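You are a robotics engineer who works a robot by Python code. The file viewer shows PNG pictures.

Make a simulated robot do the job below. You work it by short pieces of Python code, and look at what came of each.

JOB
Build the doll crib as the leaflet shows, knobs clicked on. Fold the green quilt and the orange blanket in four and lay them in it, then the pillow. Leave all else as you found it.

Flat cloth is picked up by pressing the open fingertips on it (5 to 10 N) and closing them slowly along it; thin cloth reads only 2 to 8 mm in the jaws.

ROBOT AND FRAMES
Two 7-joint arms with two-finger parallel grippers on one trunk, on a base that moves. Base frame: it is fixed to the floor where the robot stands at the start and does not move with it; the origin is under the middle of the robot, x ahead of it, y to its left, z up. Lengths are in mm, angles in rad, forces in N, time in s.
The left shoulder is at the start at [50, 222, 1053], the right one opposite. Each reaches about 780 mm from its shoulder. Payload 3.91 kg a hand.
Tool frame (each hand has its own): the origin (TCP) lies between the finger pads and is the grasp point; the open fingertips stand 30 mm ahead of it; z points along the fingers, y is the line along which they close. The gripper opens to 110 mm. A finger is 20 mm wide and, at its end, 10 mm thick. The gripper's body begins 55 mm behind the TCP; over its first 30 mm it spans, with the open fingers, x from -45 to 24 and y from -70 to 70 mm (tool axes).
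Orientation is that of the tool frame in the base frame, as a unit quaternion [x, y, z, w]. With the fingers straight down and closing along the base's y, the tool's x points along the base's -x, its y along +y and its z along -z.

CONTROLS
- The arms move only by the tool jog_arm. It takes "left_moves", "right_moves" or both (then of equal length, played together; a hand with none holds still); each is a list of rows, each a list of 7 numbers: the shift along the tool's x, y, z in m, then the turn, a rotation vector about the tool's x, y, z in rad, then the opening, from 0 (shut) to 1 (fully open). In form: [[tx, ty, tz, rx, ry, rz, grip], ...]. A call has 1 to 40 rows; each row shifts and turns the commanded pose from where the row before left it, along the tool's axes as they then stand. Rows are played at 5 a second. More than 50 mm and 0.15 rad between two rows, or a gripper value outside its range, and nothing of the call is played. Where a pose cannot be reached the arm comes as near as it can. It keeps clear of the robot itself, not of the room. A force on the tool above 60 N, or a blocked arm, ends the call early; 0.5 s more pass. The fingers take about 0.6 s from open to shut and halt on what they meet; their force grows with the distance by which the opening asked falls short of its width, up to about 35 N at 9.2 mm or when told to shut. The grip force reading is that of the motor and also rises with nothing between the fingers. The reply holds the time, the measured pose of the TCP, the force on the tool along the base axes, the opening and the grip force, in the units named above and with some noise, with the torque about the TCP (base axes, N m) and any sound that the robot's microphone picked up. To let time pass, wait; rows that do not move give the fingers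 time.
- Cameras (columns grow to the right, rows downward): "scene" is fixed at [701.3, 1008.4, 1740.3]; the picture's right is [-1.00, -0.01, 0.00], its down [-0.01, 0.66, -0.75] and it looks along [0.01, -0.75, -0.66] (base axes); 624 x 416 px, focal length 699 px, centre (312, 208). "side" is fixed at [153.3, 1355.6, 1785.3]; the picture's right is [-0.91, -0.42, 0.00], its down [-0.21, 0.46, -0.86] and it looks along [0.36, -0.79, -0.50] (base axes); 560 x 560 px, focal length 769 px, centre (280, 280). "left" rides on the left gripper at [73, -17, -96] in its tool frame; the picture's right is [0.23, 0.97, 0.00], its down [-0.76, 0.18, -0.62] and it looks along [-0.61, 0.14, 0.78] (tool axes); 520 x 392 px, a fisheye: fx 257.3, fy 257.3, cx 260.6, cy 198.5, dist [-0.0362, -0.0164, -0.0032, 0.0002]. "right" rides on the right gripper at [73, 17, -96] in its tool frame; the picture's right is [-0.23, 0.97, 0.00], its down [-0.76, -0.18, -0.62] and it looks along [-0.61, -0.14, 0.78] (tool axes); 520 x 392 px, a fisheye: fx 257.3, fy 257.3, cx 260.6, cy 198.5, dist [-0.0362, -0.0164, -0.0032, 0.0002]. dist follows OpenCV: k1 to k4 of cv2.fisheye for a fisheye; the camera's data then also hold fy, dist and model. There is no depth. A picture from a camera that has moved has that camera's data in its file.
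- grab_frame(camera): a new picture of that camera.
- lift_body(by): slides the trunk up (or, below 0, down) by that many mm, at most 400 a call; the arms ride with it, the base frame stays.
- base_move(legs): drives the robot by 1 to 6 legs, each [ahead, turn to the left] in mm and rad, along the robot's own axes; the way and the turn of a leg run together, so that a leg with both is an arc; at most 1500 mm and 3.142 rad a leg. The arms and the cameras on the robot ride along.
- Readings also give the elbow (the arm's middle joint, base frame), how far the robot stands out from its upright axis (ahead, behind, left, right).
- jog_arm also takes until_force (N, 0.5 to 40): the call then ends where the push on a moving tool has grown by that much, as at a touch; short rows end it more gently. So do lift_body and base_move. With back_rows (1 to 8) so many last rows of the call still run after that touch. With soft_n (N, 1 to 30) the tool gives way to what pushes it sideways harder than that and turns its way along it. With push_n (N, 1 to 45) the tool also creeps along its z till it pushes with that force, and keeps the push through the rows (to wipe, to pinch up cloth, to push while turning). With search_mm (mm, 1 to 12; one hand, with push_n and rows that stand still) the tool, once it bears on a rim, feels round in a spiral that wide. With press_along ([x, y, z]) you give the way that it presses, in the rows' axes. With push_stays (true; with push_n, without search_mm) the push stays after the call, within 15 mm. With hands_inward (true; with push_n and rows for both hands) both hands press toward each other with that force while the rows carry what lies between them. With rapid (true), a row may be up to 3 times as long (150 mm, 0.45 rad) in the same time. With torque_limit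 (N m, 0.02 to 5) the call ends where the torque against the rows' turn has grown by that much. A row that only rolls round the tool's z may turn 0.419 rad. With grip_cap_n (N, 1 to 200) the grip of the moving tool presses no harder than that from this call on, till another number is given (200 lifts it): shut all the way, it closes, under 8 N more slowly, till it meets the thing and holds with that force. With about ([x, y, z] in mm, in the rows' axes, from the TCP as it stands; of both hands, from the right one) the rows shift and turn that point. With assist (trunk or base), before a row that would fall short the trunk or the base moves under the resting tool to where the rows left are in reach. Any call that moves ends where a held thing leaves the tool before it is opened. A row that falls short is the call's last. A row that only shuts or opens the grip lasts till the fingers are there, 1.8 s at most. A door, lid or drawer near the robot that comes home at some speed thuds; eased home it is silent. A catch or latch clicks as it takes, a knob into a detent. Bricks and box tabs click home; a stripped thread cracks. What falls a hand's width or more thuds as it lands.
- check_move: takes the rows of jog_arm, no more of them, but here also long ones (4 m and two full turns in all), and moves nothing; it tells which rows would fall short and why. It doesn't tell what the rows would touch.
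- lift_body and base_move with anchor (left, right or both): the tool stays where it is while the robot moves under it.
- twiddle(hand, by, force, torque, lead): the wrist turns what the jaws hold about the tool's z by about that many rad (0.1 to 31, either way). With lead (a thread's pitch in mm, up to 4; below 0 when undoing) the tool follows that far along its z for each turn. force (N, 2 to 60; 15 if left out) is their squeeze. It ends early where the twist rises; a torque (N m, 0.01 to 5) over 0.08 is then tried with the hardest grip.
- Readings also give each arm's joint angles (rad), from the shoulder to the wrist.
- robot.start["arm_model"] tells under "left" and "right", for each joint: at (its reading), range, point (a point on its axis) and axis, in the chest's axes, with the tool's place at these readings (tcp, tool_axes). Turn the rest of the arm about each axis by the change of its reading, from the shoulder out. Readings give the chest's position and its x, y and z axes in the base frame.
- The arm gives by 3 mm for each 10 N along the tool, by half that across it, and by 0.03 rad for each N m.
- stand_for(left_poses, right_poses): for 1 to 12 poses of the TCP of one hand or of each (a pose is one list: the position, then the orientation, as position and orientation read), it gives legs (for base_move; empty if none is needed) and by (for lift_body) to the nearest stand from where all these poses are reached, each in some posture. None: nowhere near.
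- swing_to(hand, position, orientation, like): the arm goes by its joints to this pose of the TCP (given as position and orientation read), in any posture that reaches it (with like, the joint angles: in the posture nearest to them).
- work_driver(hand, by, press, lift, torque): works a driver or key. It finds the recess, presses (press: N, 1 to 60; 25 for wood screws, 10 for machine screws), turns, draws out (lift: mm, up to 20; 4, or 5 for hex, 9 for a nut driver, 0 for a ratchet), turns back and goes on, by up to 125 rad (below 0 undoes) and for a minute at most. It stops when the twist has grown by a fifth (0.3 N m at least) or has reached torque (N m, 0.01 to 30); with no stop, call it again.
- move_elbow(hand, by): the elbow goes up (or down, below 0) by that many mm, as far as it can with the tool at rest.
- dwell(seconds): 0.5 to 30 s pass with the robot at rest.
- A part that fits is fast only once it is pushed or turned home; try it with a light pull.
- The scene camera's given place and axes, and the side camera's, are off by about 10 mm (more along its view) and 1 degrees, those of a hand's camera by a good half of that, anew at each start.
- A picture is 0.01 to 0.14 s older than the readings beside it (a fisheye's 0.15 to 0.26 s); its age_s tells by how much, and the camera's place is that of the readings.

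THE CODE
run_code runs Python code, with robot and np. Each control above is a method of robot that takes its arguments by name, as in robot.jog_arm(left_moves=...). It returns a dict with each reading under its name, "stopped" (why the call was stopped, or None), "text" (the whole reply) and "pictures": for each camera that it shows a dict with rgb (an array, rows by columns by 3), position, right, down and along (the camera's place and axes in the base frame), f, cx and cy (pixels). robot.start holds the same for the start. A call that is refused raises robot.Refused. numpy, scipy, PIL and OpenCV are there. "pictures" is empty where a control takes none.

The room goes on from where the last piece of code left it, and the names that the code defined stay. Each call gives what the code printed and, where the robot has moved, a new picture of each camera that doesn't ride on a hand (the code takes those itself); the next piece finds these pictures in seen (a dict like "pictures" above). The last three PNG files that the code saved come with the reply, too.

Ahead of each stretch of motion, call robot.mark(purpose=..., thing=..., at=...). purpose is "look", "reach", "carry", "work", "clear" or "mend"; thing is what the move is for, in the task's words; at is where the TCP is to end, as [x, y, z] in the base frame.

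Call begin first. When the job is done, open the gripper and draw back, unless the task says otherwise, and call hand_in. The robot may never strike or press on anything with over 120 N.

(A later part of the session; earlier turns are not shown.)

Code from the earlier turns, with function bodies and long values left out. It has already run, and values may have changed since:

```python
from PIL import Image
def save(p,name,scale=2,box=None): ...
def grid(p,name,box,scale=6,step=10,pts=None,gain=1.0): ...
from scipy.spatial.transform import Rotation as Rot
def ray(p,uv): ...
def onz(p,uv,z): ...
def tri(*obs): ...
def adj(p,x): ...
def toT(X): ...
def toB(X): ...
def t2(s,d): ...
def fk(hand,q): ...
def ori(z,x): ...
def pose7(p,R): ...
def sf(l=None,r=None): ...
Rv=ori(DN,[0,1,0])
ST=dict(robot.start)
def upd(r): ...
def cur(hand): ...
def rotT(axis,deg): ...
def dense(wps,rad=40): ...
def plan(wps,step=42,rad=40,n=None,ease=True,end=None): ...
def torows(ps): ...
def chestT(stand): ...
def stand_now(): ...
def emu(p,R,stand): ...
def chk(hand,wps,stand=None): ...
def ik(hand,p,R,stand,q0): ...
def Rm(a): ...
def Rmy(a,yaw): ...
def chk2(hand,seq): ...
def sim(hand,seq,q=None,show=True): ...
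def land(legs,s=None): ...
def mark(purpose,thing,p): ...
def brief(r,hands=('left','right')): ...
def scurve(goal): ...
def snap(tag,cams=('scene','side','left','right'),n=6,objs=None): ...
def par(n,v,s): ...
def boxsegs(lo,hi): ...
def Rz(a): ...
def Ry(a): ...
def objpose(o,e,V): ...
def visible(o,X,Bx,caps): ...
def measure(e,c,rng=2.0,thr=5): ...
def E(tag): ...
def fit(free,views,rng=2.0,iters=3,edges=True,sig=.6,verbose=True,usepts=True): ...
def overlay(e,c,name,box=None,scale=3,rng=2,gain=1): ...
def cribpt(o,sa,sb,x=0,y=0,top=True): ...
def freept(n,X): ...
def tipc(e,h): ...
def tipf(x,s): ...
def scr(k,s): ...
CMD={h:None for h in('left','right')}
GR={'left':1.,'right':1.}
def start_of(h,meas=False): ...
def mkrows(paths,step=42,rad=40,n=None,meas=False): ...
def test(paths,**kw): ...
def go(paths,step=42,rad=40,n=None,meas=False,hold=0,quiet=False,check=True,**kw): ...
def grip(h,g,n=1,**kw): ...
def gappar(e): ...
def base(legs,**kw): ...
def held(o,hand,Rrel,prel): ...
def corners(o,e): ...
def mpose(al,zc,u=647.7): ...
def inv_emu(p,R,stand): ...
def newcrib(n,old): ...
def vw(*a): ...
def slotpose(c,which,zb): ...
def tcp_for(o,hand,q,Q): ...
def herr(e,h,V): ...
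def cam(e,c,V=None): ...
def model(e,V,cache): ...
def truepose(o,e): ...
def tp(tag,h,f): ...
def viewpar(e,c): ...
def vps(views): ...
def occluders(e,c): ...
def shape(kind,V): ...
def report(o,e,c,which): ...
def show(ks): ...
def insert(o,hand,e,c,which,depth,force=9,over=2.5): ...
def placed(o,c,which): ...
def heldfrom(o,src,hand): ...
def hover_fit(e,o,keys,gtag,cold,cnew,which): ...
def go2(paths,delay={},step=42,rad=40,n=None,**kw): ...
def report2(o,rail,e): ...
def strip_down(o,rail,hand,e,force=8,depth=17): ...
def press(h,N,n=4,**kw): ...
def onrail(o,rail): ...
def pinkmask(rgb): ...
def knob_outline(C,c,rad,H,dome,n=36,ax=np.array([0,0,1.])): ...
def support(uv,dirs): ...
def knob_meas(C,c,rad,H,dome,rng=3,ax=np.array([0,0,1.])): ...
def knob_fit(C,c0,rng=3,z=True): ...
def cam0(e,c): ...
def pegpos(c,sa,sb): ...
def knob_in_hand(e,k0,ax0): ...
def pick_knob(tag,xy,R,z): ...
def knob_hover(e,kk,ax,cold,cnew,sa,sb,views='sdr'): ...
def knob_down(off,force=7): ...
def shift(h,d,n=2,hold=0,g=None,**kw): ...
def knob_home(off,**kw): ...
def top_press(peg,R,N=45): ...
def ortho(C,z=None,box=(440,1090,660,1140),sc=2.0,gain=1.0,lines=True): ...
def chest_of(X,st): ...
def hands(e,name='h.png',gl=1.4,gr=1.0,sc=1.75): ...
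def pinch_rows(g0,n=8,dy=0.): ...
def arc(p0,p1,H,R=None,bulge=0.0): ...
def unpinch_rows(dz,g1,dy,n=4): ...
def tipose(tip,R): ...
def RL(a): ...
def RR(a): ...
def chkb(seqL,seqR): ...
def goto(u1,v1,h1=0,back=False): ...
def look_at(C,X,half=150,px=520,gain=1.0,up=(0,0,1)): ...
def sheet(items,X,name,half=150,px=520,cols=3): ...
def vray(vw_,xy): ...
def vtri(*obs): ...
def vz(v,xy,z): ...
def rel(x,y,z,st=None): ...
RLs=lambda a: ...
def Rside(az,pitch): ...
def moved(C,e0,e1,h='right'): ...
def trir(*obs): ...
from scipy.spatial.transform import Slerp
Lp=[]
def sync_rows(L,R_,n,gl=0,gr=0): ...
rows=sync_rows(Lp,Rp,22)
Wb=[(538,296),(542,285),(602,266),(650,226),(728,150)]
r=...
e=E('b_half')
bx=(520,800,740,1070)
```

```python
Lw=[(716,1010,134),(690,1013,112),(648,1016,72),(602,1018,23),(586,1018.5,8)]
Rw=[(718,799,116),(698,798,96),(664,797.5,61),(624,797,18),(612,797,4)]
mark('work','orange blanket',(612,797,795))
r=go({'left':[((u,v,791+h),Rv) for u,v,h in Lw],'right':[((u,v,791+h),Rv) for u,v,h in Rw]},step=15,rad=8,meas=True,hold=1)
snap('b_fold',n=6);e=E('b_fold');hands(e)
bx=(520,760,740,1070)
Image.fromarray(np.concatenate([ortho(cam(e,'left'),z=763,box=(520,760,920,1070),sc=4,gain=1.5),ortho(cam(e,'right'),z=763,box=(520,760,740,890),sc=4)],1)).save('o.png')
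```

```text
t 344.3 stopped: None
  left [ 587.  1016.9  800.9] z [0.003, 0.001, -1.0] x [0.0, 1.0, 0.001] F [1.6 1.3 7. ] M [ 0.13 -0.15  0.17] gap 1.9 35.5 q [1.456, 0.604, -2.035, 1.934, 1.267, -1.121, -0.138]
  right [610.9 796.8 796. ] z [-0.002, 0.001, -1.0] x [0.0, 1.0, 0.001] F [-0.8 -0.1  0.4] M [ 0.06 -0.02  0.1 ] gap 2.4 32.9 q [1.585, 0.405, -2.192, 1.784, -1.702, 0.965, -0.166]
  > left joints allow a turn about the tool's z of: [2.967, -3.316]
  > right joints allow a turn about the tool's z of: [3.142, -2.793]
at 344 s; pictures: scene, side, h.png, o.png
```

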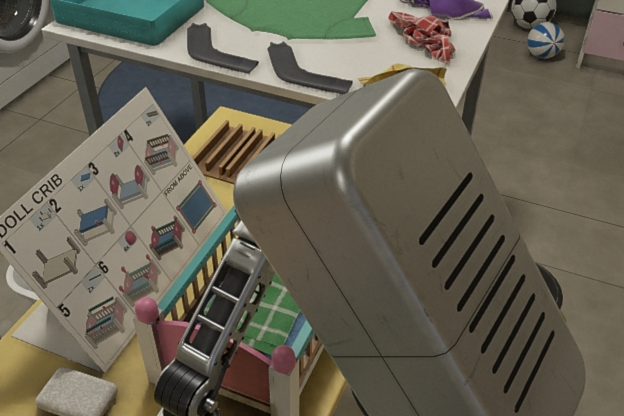

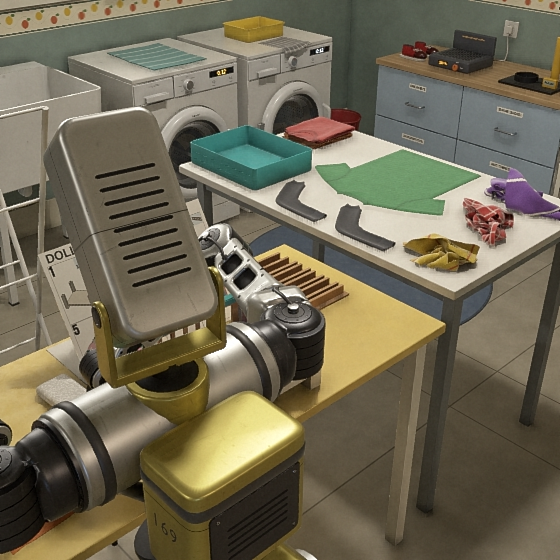

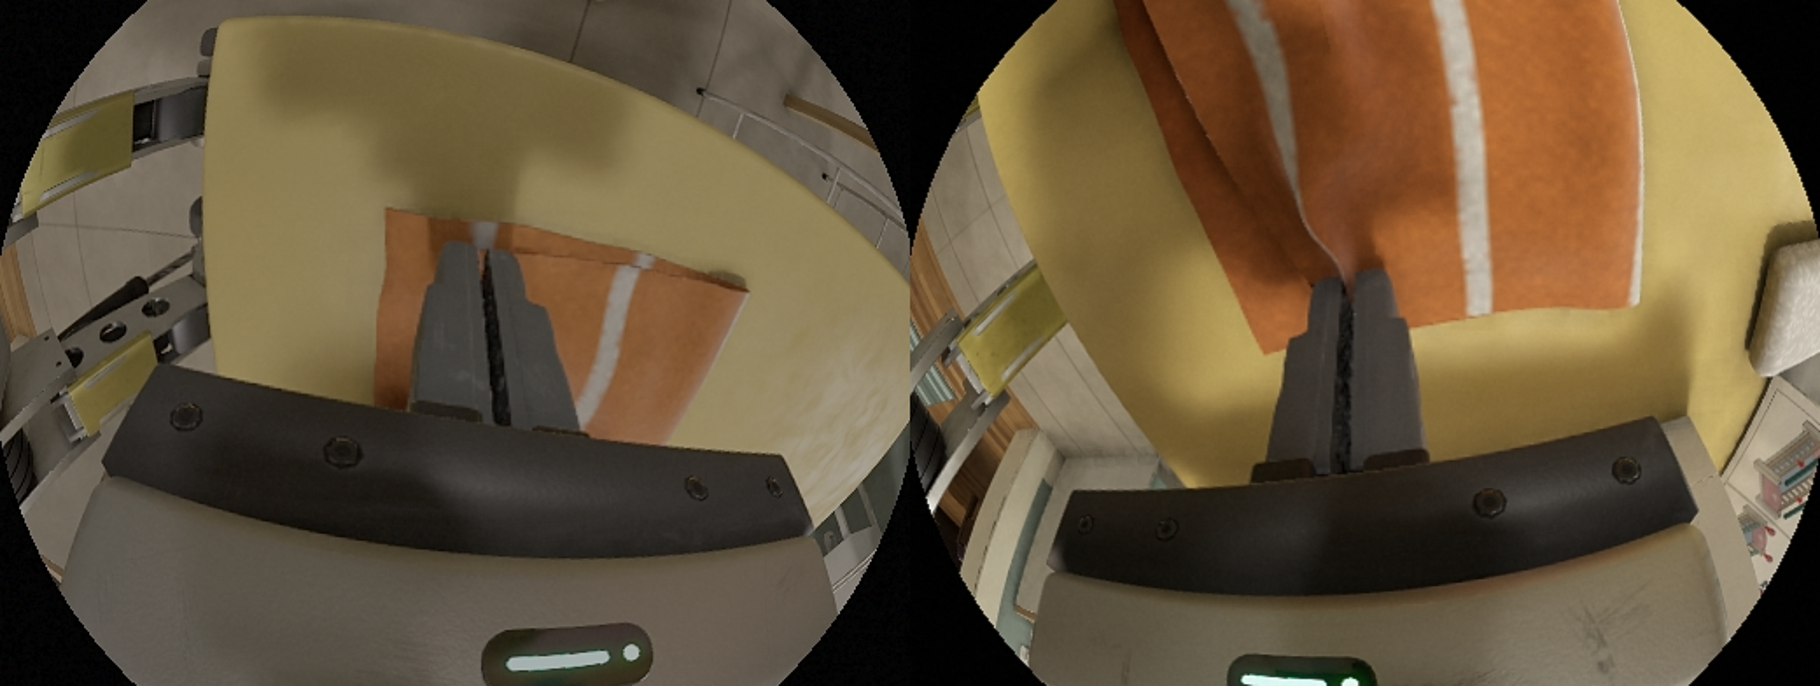

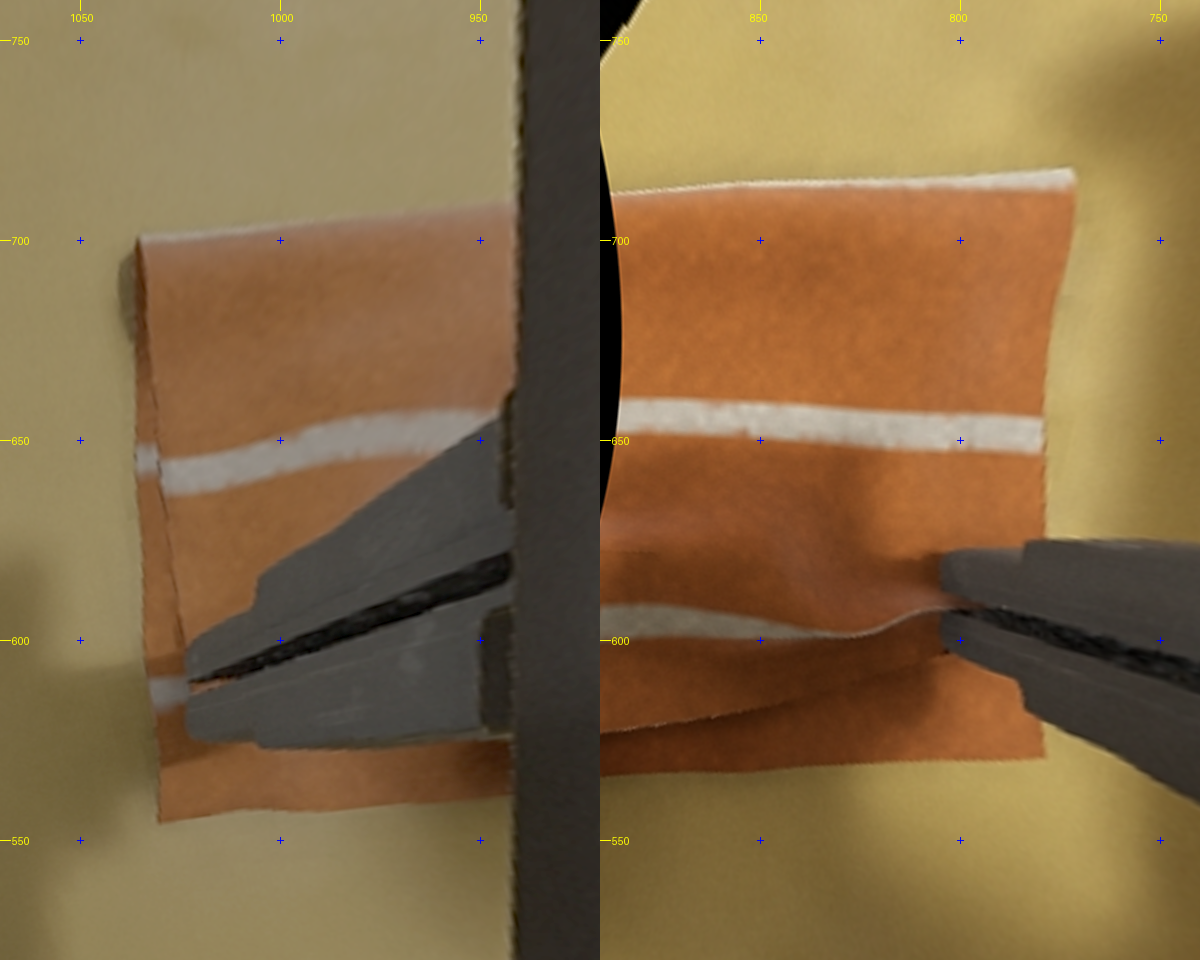

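```python
mark('clear','orange blanket',(596,797,793))
Rr_=[[0,0,.0032,0,0,0,0]]+[[0,-.004,0,0,0,0,g] for g in(.1,.17,.24,.31)]+[[0,0,0,0,0,0,.31]]
Ll_=[[0,0,.002,0,0,0,0]]+[[0,-.004,0,0,0,0,.12],[0,-.006,0,0,0,0,.22],[0,-.007,0,0,0,0,.31],[0,-.007,0,0,0,0,.31],[0,-.005,0,0,0,0,.31]]
r=upd(robot.jog_arm(left_moves=Ll_,right_moves=Rr_));GR['left']=GR['right']=.31;CMD['left']=CMD['right']=None;brief(r)
snap('b_rel',n=4);e=E('b_rel');hands(e)
```

```text
t 346.0 stopped: None
  left [ 557.3 1017.4  797.2] z [-0.002, -0.003, -1.0] x [-0.004, 1.0, -0.003] F [-0.3  0.6  1.2] M [ 0.18 -0.12  0.03] gap 33.8 0.1 q [1.433, 0.627, -2.049, 2.03, 1.199, -1.129, -0.045]
  right [594.9 796.9 792.9] z [0.001, 0.002, -1.0] x [0.0, 1.0, 0.002] F [ 1.5 -0.6  1.9] M [ 0.2   0.21 -0.04] gap 33.8 0.0 q [1.58, 0.412, -2.206, 1.84, -1.754, 0.962, -0.096]
  > left joints allow a turn about the tool's z of: [3.142, -3.84]
  > right joints allow a turn about the tool's z of: [3.142, -2.793]
at 346 s; pictures: scene, side, h.png
```

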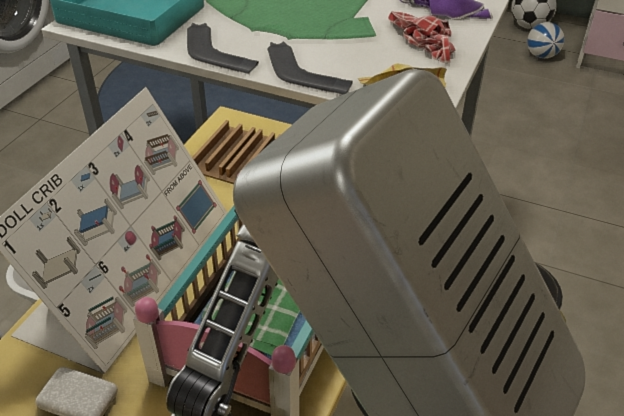

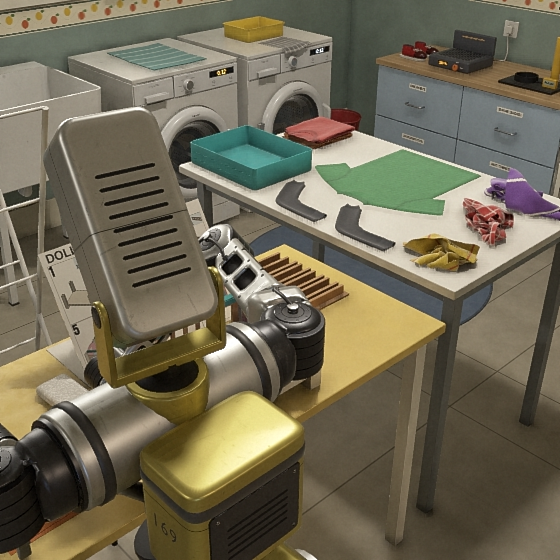

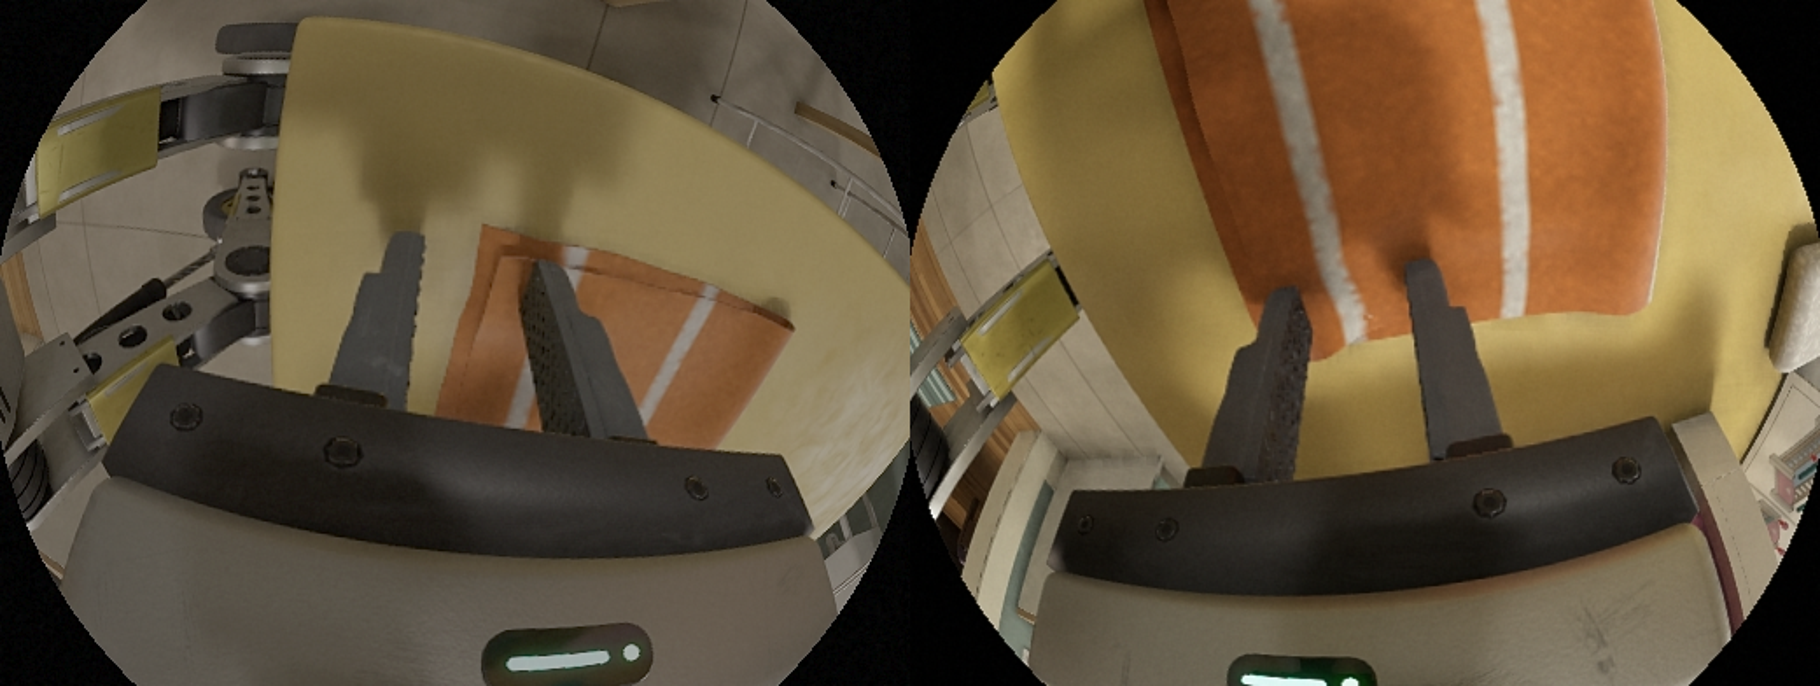

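```python
AL=6
pl,pr=cur('left')[0],cur('right')[0]
mark('reach','orange blanket',(580,905,793))
r=go({'left':[(pl+[0,0,20],Rv,.33),(pl+[40,-5,55],rotT([0,0,1],-24)@Rv,.37),tipose((708,965,845),RL(AL))+(.41,)],
      'right':[(pr+[0,0,22],Rv,.33),(pr+[-5,6,56],rotT([0,0,1],24)@Rv,.37),tipose((577,845,845),RR(AL))+(.41,)]},step=44,rad=15,hold=1,meas=True)
snap('b2_pre');e=E('b2_pre');hands(e)
bx=(530,750,740,1070)
Image.fromarray(np.concatenate([ortho(cam(e,'left'),z=763,box=bx,sc=2.7,gain=1.5),ortho(cam(e,'right'),z=763,box=bx,sc=2.7)],1)).save('o.png')
```

```text
t 349.3 stopped: None
  left [710.5 964.8 874.2] z [-0.108, 0.003, -0.994] x [0.994, 0.002, -0.108] F [ 1.1 -0.1  1.9] M [-0.07  0.11 -0.03] gap 45.8 0.1 q [1.536, 0.314, -1.85, 1.318, 1.703, -1.342, -2.154]
  right [574.4 845.2 874.5] z [0.1, -0.001, -0.995] x [-0.995, -0.002, -0.1] F [-0.2 -0.6 -0.7] M [ 0.07 -0.04 -0.04] gap 45.8 0.1 q [1.803, 0.291, -2.152, 2.025, -1.703, 1.03, -1.419]
  > left joints allow a turn about the tool's z of: [0.698, -5.411]
  > right joints allow a turn about the tool's z of: [4.538, -1.571]
at 349 s; pictures: scene, side, h.png, o.png
```

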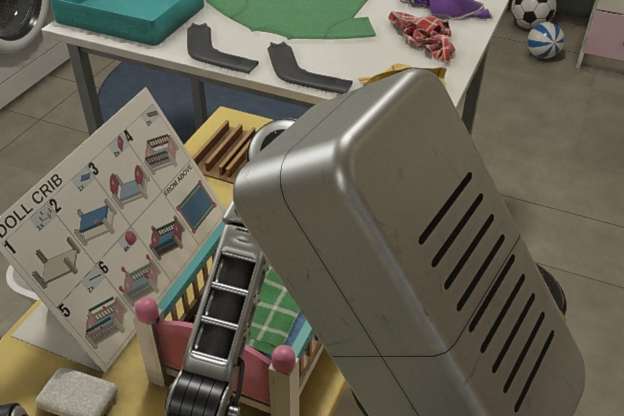

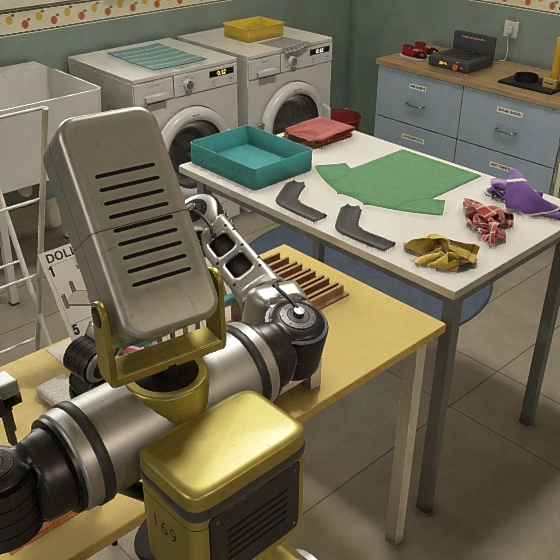

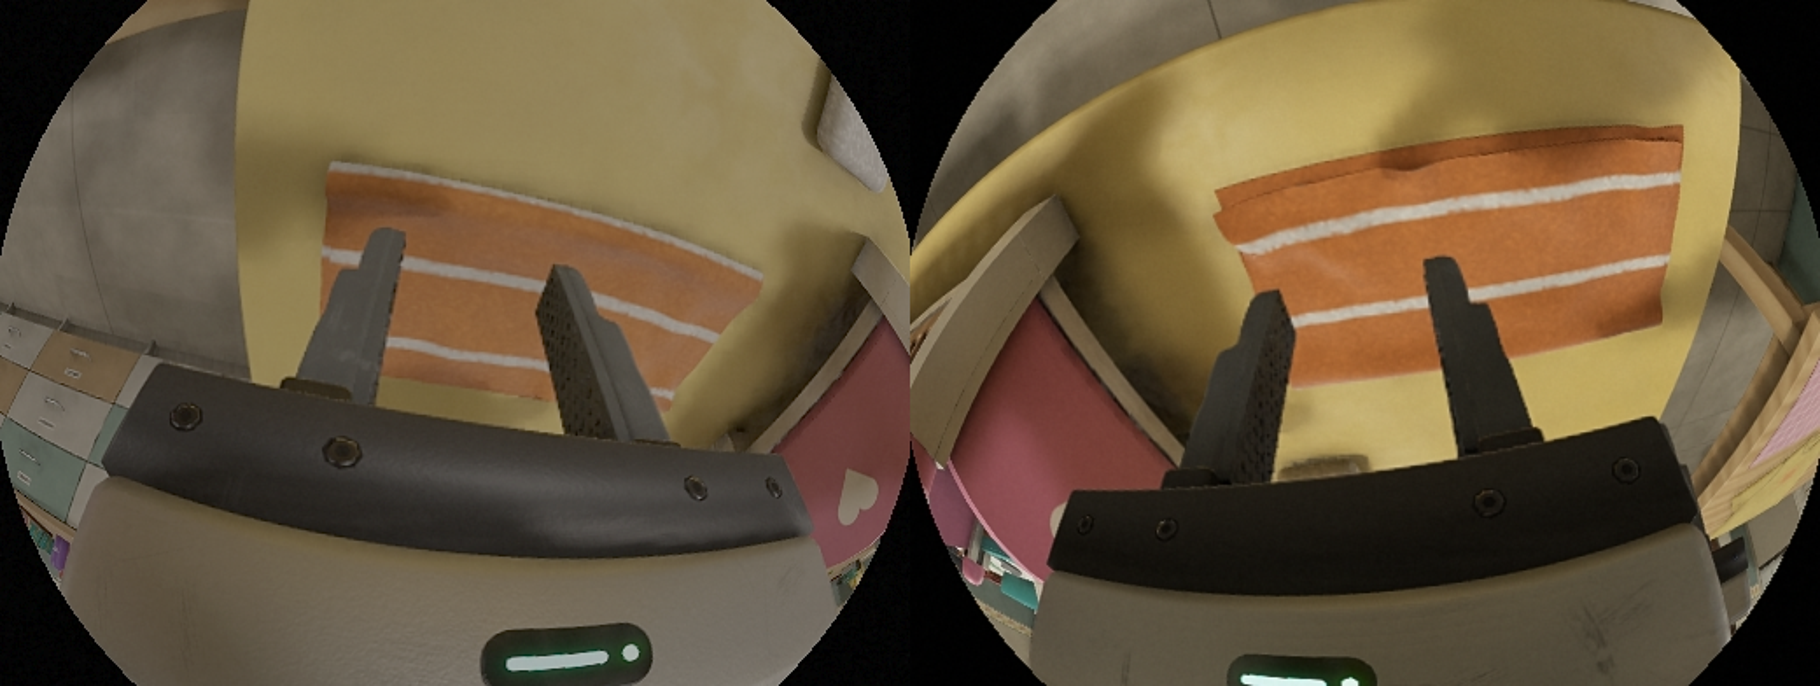

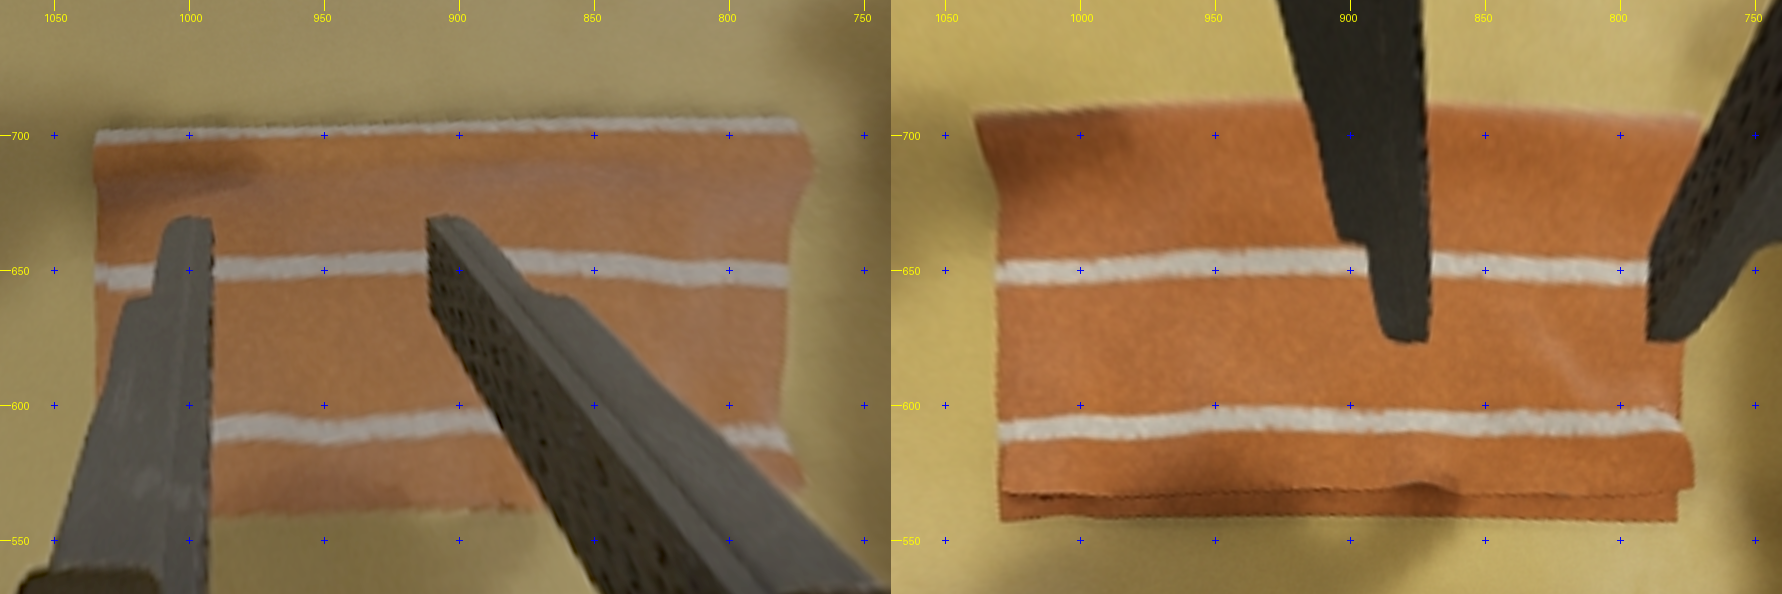

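```python
AL=7
r=go({'left':[tipose((692,911,808),RL(AL)),tipose((688.5,904,788),RL(AL)),tipose((688,904,766.5),RL(AL))],
      'right':[tipose((582,898,808),RR(AL)),tipose((584.5,905,788),RR(AL)),tipose((585,905,766.5),RR(AL))]},step=22,rad=15,meas=True)
print(toT(ST['left_elbow']),toT(ST['right_elbow']))
G1=GR['left']
r=upd(robot.jog_arm(left_moves=[[0,0,0,0,0,0,G1]]*6,right_moves=[[0,0,0,0,0,0,G1]]*6,push_n=9.5));CMD['left']=CMD['right']=None;brief(r)
ok=all(cur(h)[0][2]<794.5 for h in('left','right')) and toT(ST['left_wrist_force'])[2]>6.5 and toT(ST['right_wrist_force'])[2]>5
if ok:
    mark('work','orange blanket',(581,905,793))
    rows=pinch_rows(G1,5,0)[:-1]
    r=upd(robot.jog_arm(left_moves=rows,right_moves=rows,push_n=9.5));GR['left']=GR['right']=0;brief(r)
snap('b2_pinch');e=E('b2_pinch');hands(e)
```

```text
t 351.3 stopped: None
  left [691.9 903.9 797.1] z [-0.114, 0.002, -0.993] x [0.993, -0.0, -0.114] F [-1.2  1.7  2.5] M [-0.16 -0.15  0.15] gap 43.0 0.1 q [1.386, 0.105, -1.916, 1.133, 1.66, -1.223, -2.108]
  right [581.4 905.1 796.4] z [0.118, 0.001, -0.993] x [-0.993, 0.0, -0.118] F [-0.  -0.4 -0.2] M [-0.04 -0.02  0.27] gap 45.8 0.1 q [1.581, 0.054, -2.192, 1.742, -1.822, 0.977, -1.349]
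  > left joints allow a turn about the tool's z of: [0.873, -5.236]
  > right joints allow a turn about the tool's z of: [5.061, -1.571]
[ 569.56 1125.83 1100.  ] [ 572.52  670.33 1152.  ]
t 353.2 stopped: None
  left [691.4 903.5 792.9] z [-0.116, -0.002, -0.993] x [0.993, 0.001, -0.116] F [0.6 1.7 9.6] M [-0.08  0.02  0.26] gap 42.7 0.6 q [1.375, 0.103, -1.915, 1.122, 1.655, -1.216, -2.114]
  right [582.3 906.  793.2] z [0.12, -0.001, -0.993] x [-0.993, -0.002, -0.12] F [-0.4 -0.2 10.1] M [-0.11  0.17  0.11] gap 44.6 0.0 q [1.571, 0.047, -2.196, 1.728, -1.826, 0.976, -1.354]
  > left joints allow a turn about the tool's z of: [0.873, -5.236]
  > right joints allow a turn about the tool's z of: [5.061, -1.745]
t 360.6 stopped: None
  left [691.7 903.2 792.9] z [-0.119, -0.003, -0.993] x [0.993, 0.001, -0.119] F [1.3 1.4 8.9] M [-0.23  0.11  0.1 ] gap 2.2 15.3 q [1.37, 0.103, -1.908, 1.117, 1.653, -1.222, -2.117]
  right [582.2 905.9 793.3] z [0.127, 0.005, -0.992] x [-0.992, -0.001, -0.127] F [ 0.7 -0.1  9.5] M [0.14 0.12 0.07] gap 9.1 35.2 q [1.573, 0.049, -2.196, 1.735, -1.838, 0.974, -1.344]
  > left joints allow a turn about the tool's z of: [0.873, -5.061]
  > right joints allow a turn about the tool's z of: [5.061, -1.745]
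at 361 s; pictures: scene, side, h.png
```

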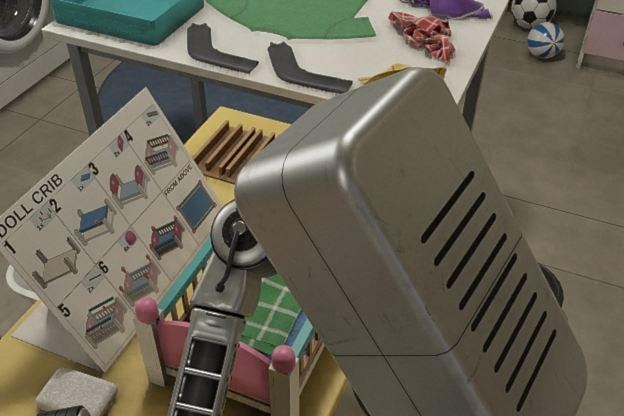

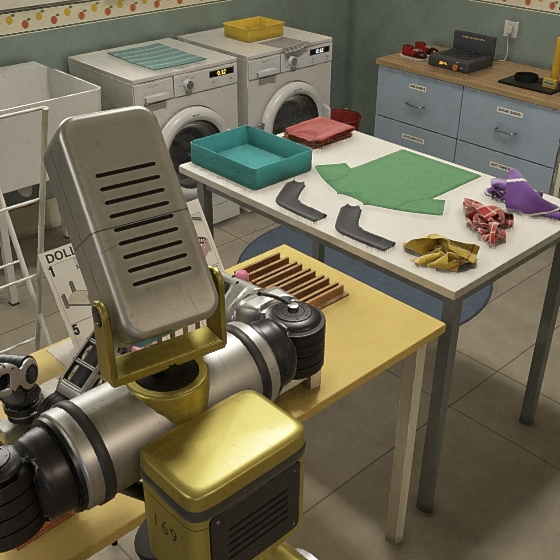

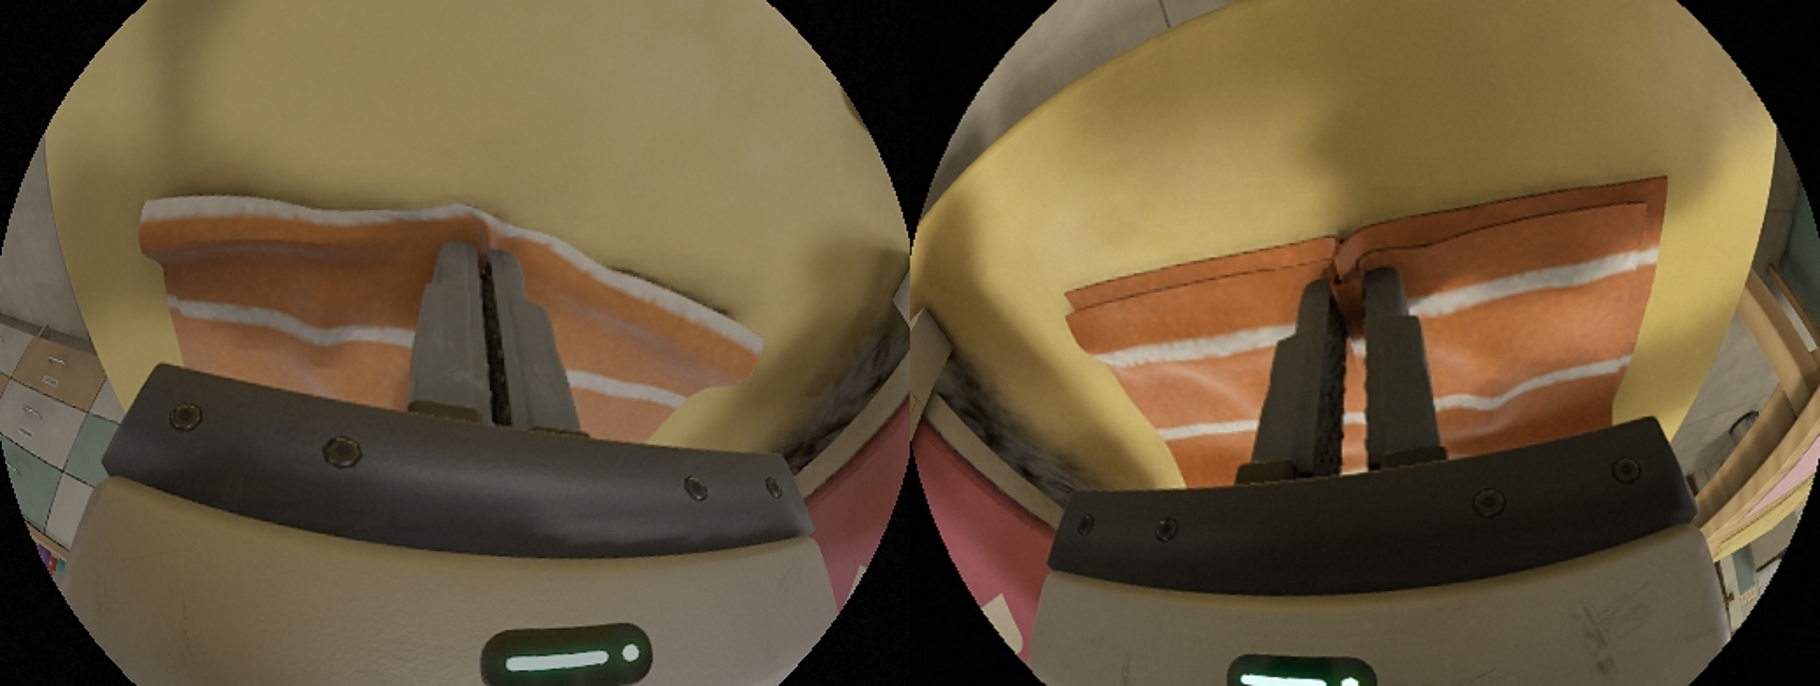

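```python
for h in('left','right'): p,R=cur(h);CMD[h]=(p-[0,0,3],R)
mark('carry','orange blanket',(582,905,1115))
r=go({'left':[((692,904,1115),RL(AL))],'right':[((582,905,1115),RR(AL))]},step=27,hold=2,grip_cap_n=30)
snap('b2_up');e=E('b2_up');hands(e)
S4=(250,555,0,1160)
def RP(a): return ori([np.sin(np.radians(a)),0,-np.cos(np.radians(a))],[1,0,0])   # left hand, leaning forward, camera away from the robot
L=[tipose((704,v,z),RL(AL))+(S4,) for v,z in((612,1050),(612,950),(482,850),(455,855),(500,1000))]+[((800,763,1000),RP(12),S4),((859,763,880),RP(12),S4),((855,763,793),RP(12),S4),((855,763,1000),RP(12),S4),((648,510,1010),RP(0),S4),((648,510,885),RP(0),S4)]
R_=[tipose((601,v,z),RR(AL))+(S4,) for v,z in((612,1050),(612,950),(482,850),(455,855),(450,1000))]+[((520,250,1020),RR(0),S4)]*6
print(chkb(L,R_))
```

```text
t 363.9 stopped: None
  left [ 691.1  904.3 1114.6] z [-0.121, 0.003, -0.993] x [0.993, -0.006, -0.121] F [-0.1 -0.6  1.6] M [ 0.12 -0.09 -0.15] gap 1.9 35.3 q [1.911, 0.164, -1.613, 1.203, 1.986, -1.765, -2.07]
  right [ 583.1  905.3 1114.2] z [0.116, -0.002, -0.993] x [-0.993, -0.002, -0.116] F [ 0.2 -0.9  0.8] M [ 0.09  0.01 -0.01] gap 8.9 34.7 q [2.14, 0.236, -1.681, 1.798, -1.141, 1.478, -1.637]
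  > left joints allow a turn about the tool's z of: [0.873, -5.411]
  > right joints allow a turn about the tool's z of: [4.538, -1.396]
every row is in reach
at 364 s; pictures: scene, side, h.png
```

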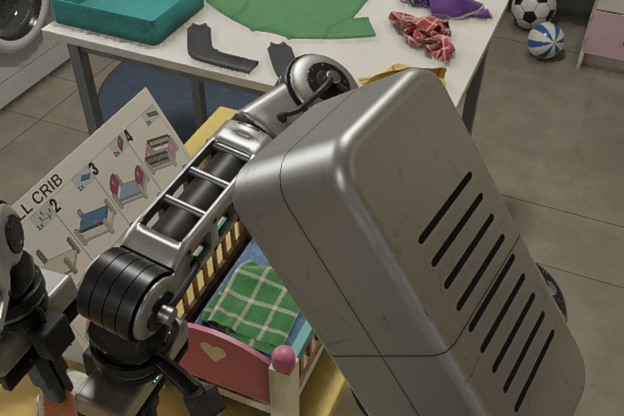

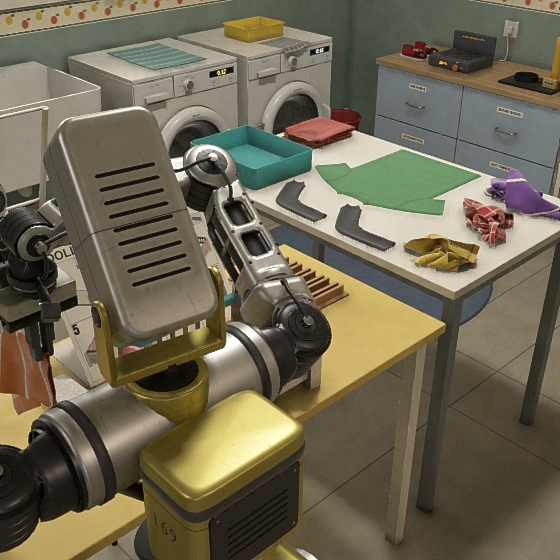

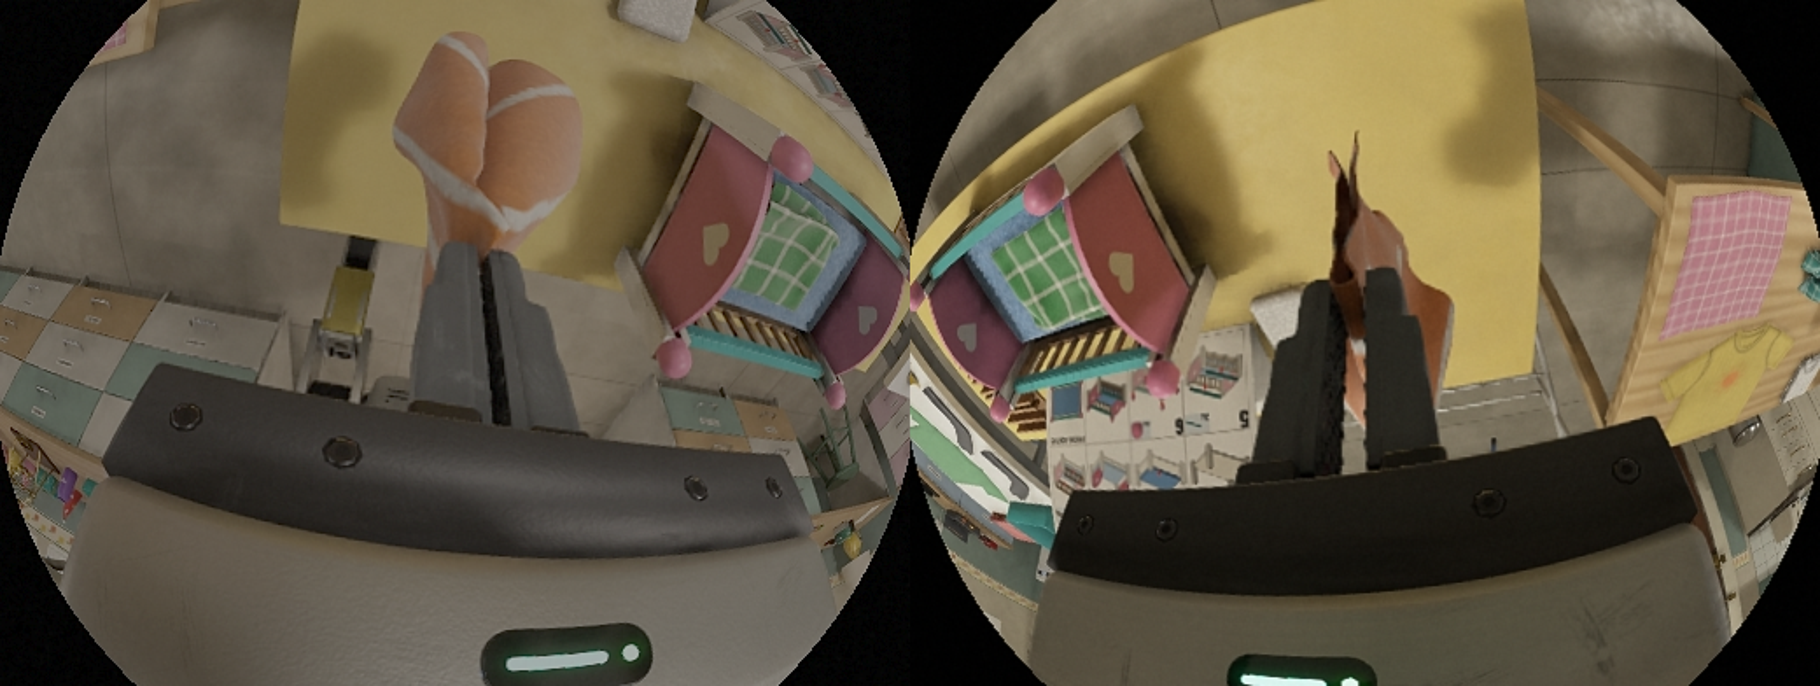

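```python
grid(e['pics']['side'],'d.png',(0,310,80,430),8,gain=1.3)
grid(e['pics']['left'],'a.png',(210,5,350,170),6,gain=1.5)
grid(e['pics']['right'],'b.png',(200,60,330,260),5,gain=1.2)
```

```text
at 364 s; pictures: d.png, a.png, b.png
```

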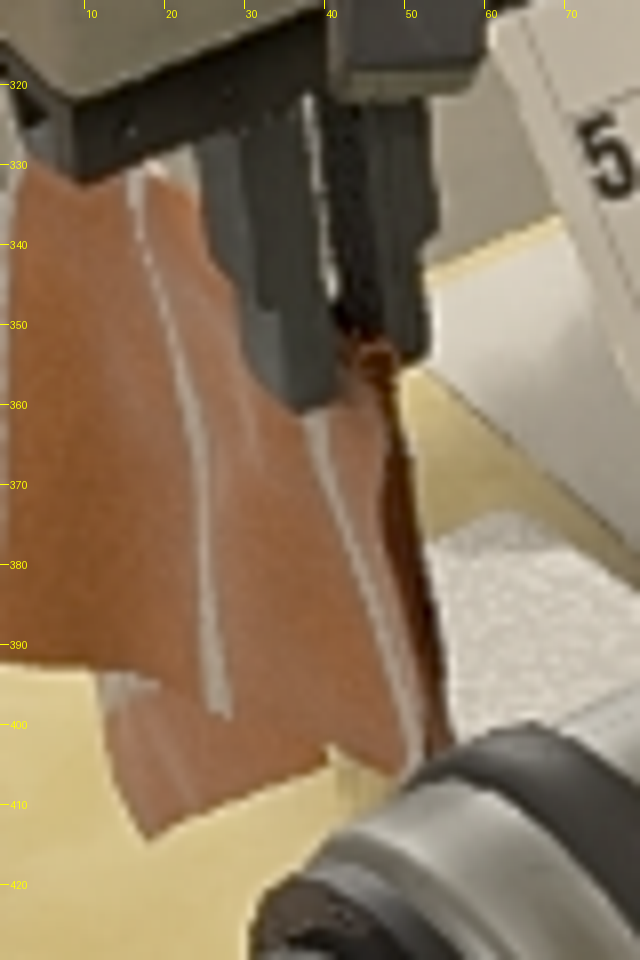

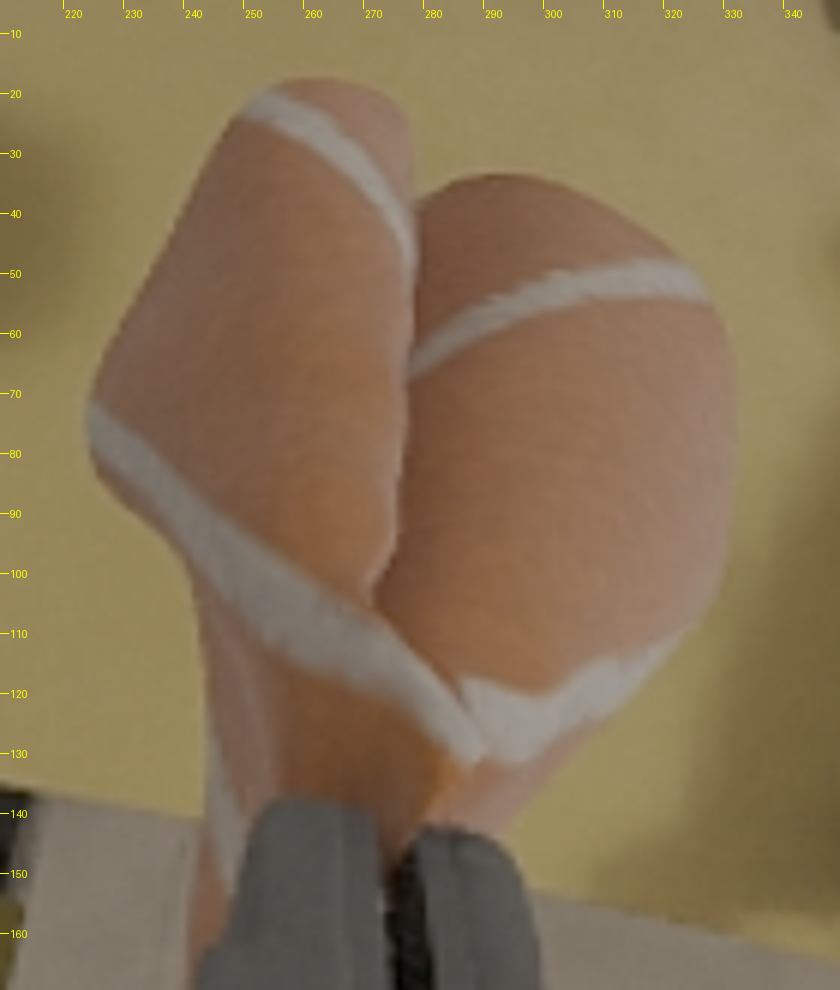

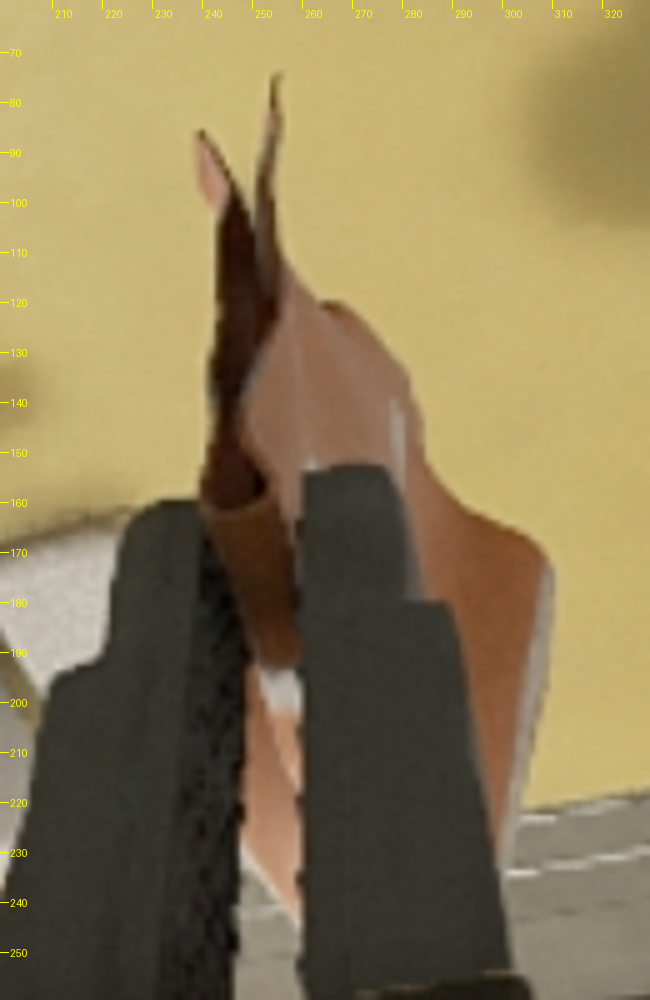

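```python
pl,Rl0=cur('left');pr,Rr0=cur('right')
Rg=Rside(-95,17)
Rmid=Slerp([0,1],Rot.from_matrix([Rl0,Rg]))
Lp=[(pl+[22,18,22],Rl0),((745,990,1145),Rmid(.12).as_matrix()),((745,1050,1125),Rmid(.42).as_matrix()),((725,1062,1095),Rmid(.72).as_matrix()),((705,1045,1068),Rg)]
Rp=[(pr+[0,-3,6],Rr0),(pr+[10,-20,28],rotT([0,0,1],-10)@RR(5)),((635,865,1158),rotT([0,0,1],-38)@RR(2)),((672,854,1164),rotT([0,0,1],-66)@RR(0)),((690,850,1165),Rv)]
rows=sync_rows(Lp,Rp,22,gl=.28,gr=0)
for k in rows: A=np.array(rows[k]);print(k,np.linalg.norm(A[:,:3],axis=1).max(),np.linalg.norm(A[:,3:6],axis=1).max())
rows['left_moves']=[[0,0,0,0,0,0,.28]]+rows['left_moves']+[[0,0,0,0,0,0,.28]]*3
rows['right_moves']=[[0,0,0,0,0,0,0]]+rows['right_moves']+[[0,0,0,0,0,0,0]]*3
t=robot.check_move(**rows)['text'];print(t)
if 'every row' in t and max(np.linalg.norm(np.array(rows[k])[:,3:6],axis=1).max() for k in rows)<.15:
    mark('mend','orange blanket',(700,900,1020))
    r=upd(robot.jog_arm(**rows));GR['left']=.28;CMD['left']=CMD['right']=None;brief(r)
    snap('m_show',n=8);e=E('m_show');hands(e)
    grid(e['pics']['side'],'d.png',(0,260,110,430),6,gain=1.3)
```

```text
left_moves 0.020665523376697678 0.1296466285268432
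right_moves 0.013461185611658578 0.11700796323674031
every row is in reach
t 369.6 stopped: None
  left [ 704.3 1045.1 1067.3] z [-0.08, -0.953, -0.291] x [0.027, 0.289, -0.957] F [1.9 0.9 6.6] M [ 0.82 -0.13 -0.23] gap 31.0 0.0 q [1.218, 0.955, -1.182, 1.496, 2.581, -1.199, -1.361]
  right [ 689.7  850.3 1165.3] z [0.003, -0.002, -1.0] x [0.0, 1.0, -0.002] F [-0.6 -1.  -0.4] M [0.04 0.01 0.02] gap 8.4 34.6 q [2.231, 0.216, -1.92, 1.292, -0.911, 1.595, -0.614]
  > left joints allow a turn about the tool's z of: [1.92, -4.538]
  > right joints allow a turn about the tool's z of: [3.84, -2.443]
at 373 s; pictures: scene, side, h.png, d.png
```

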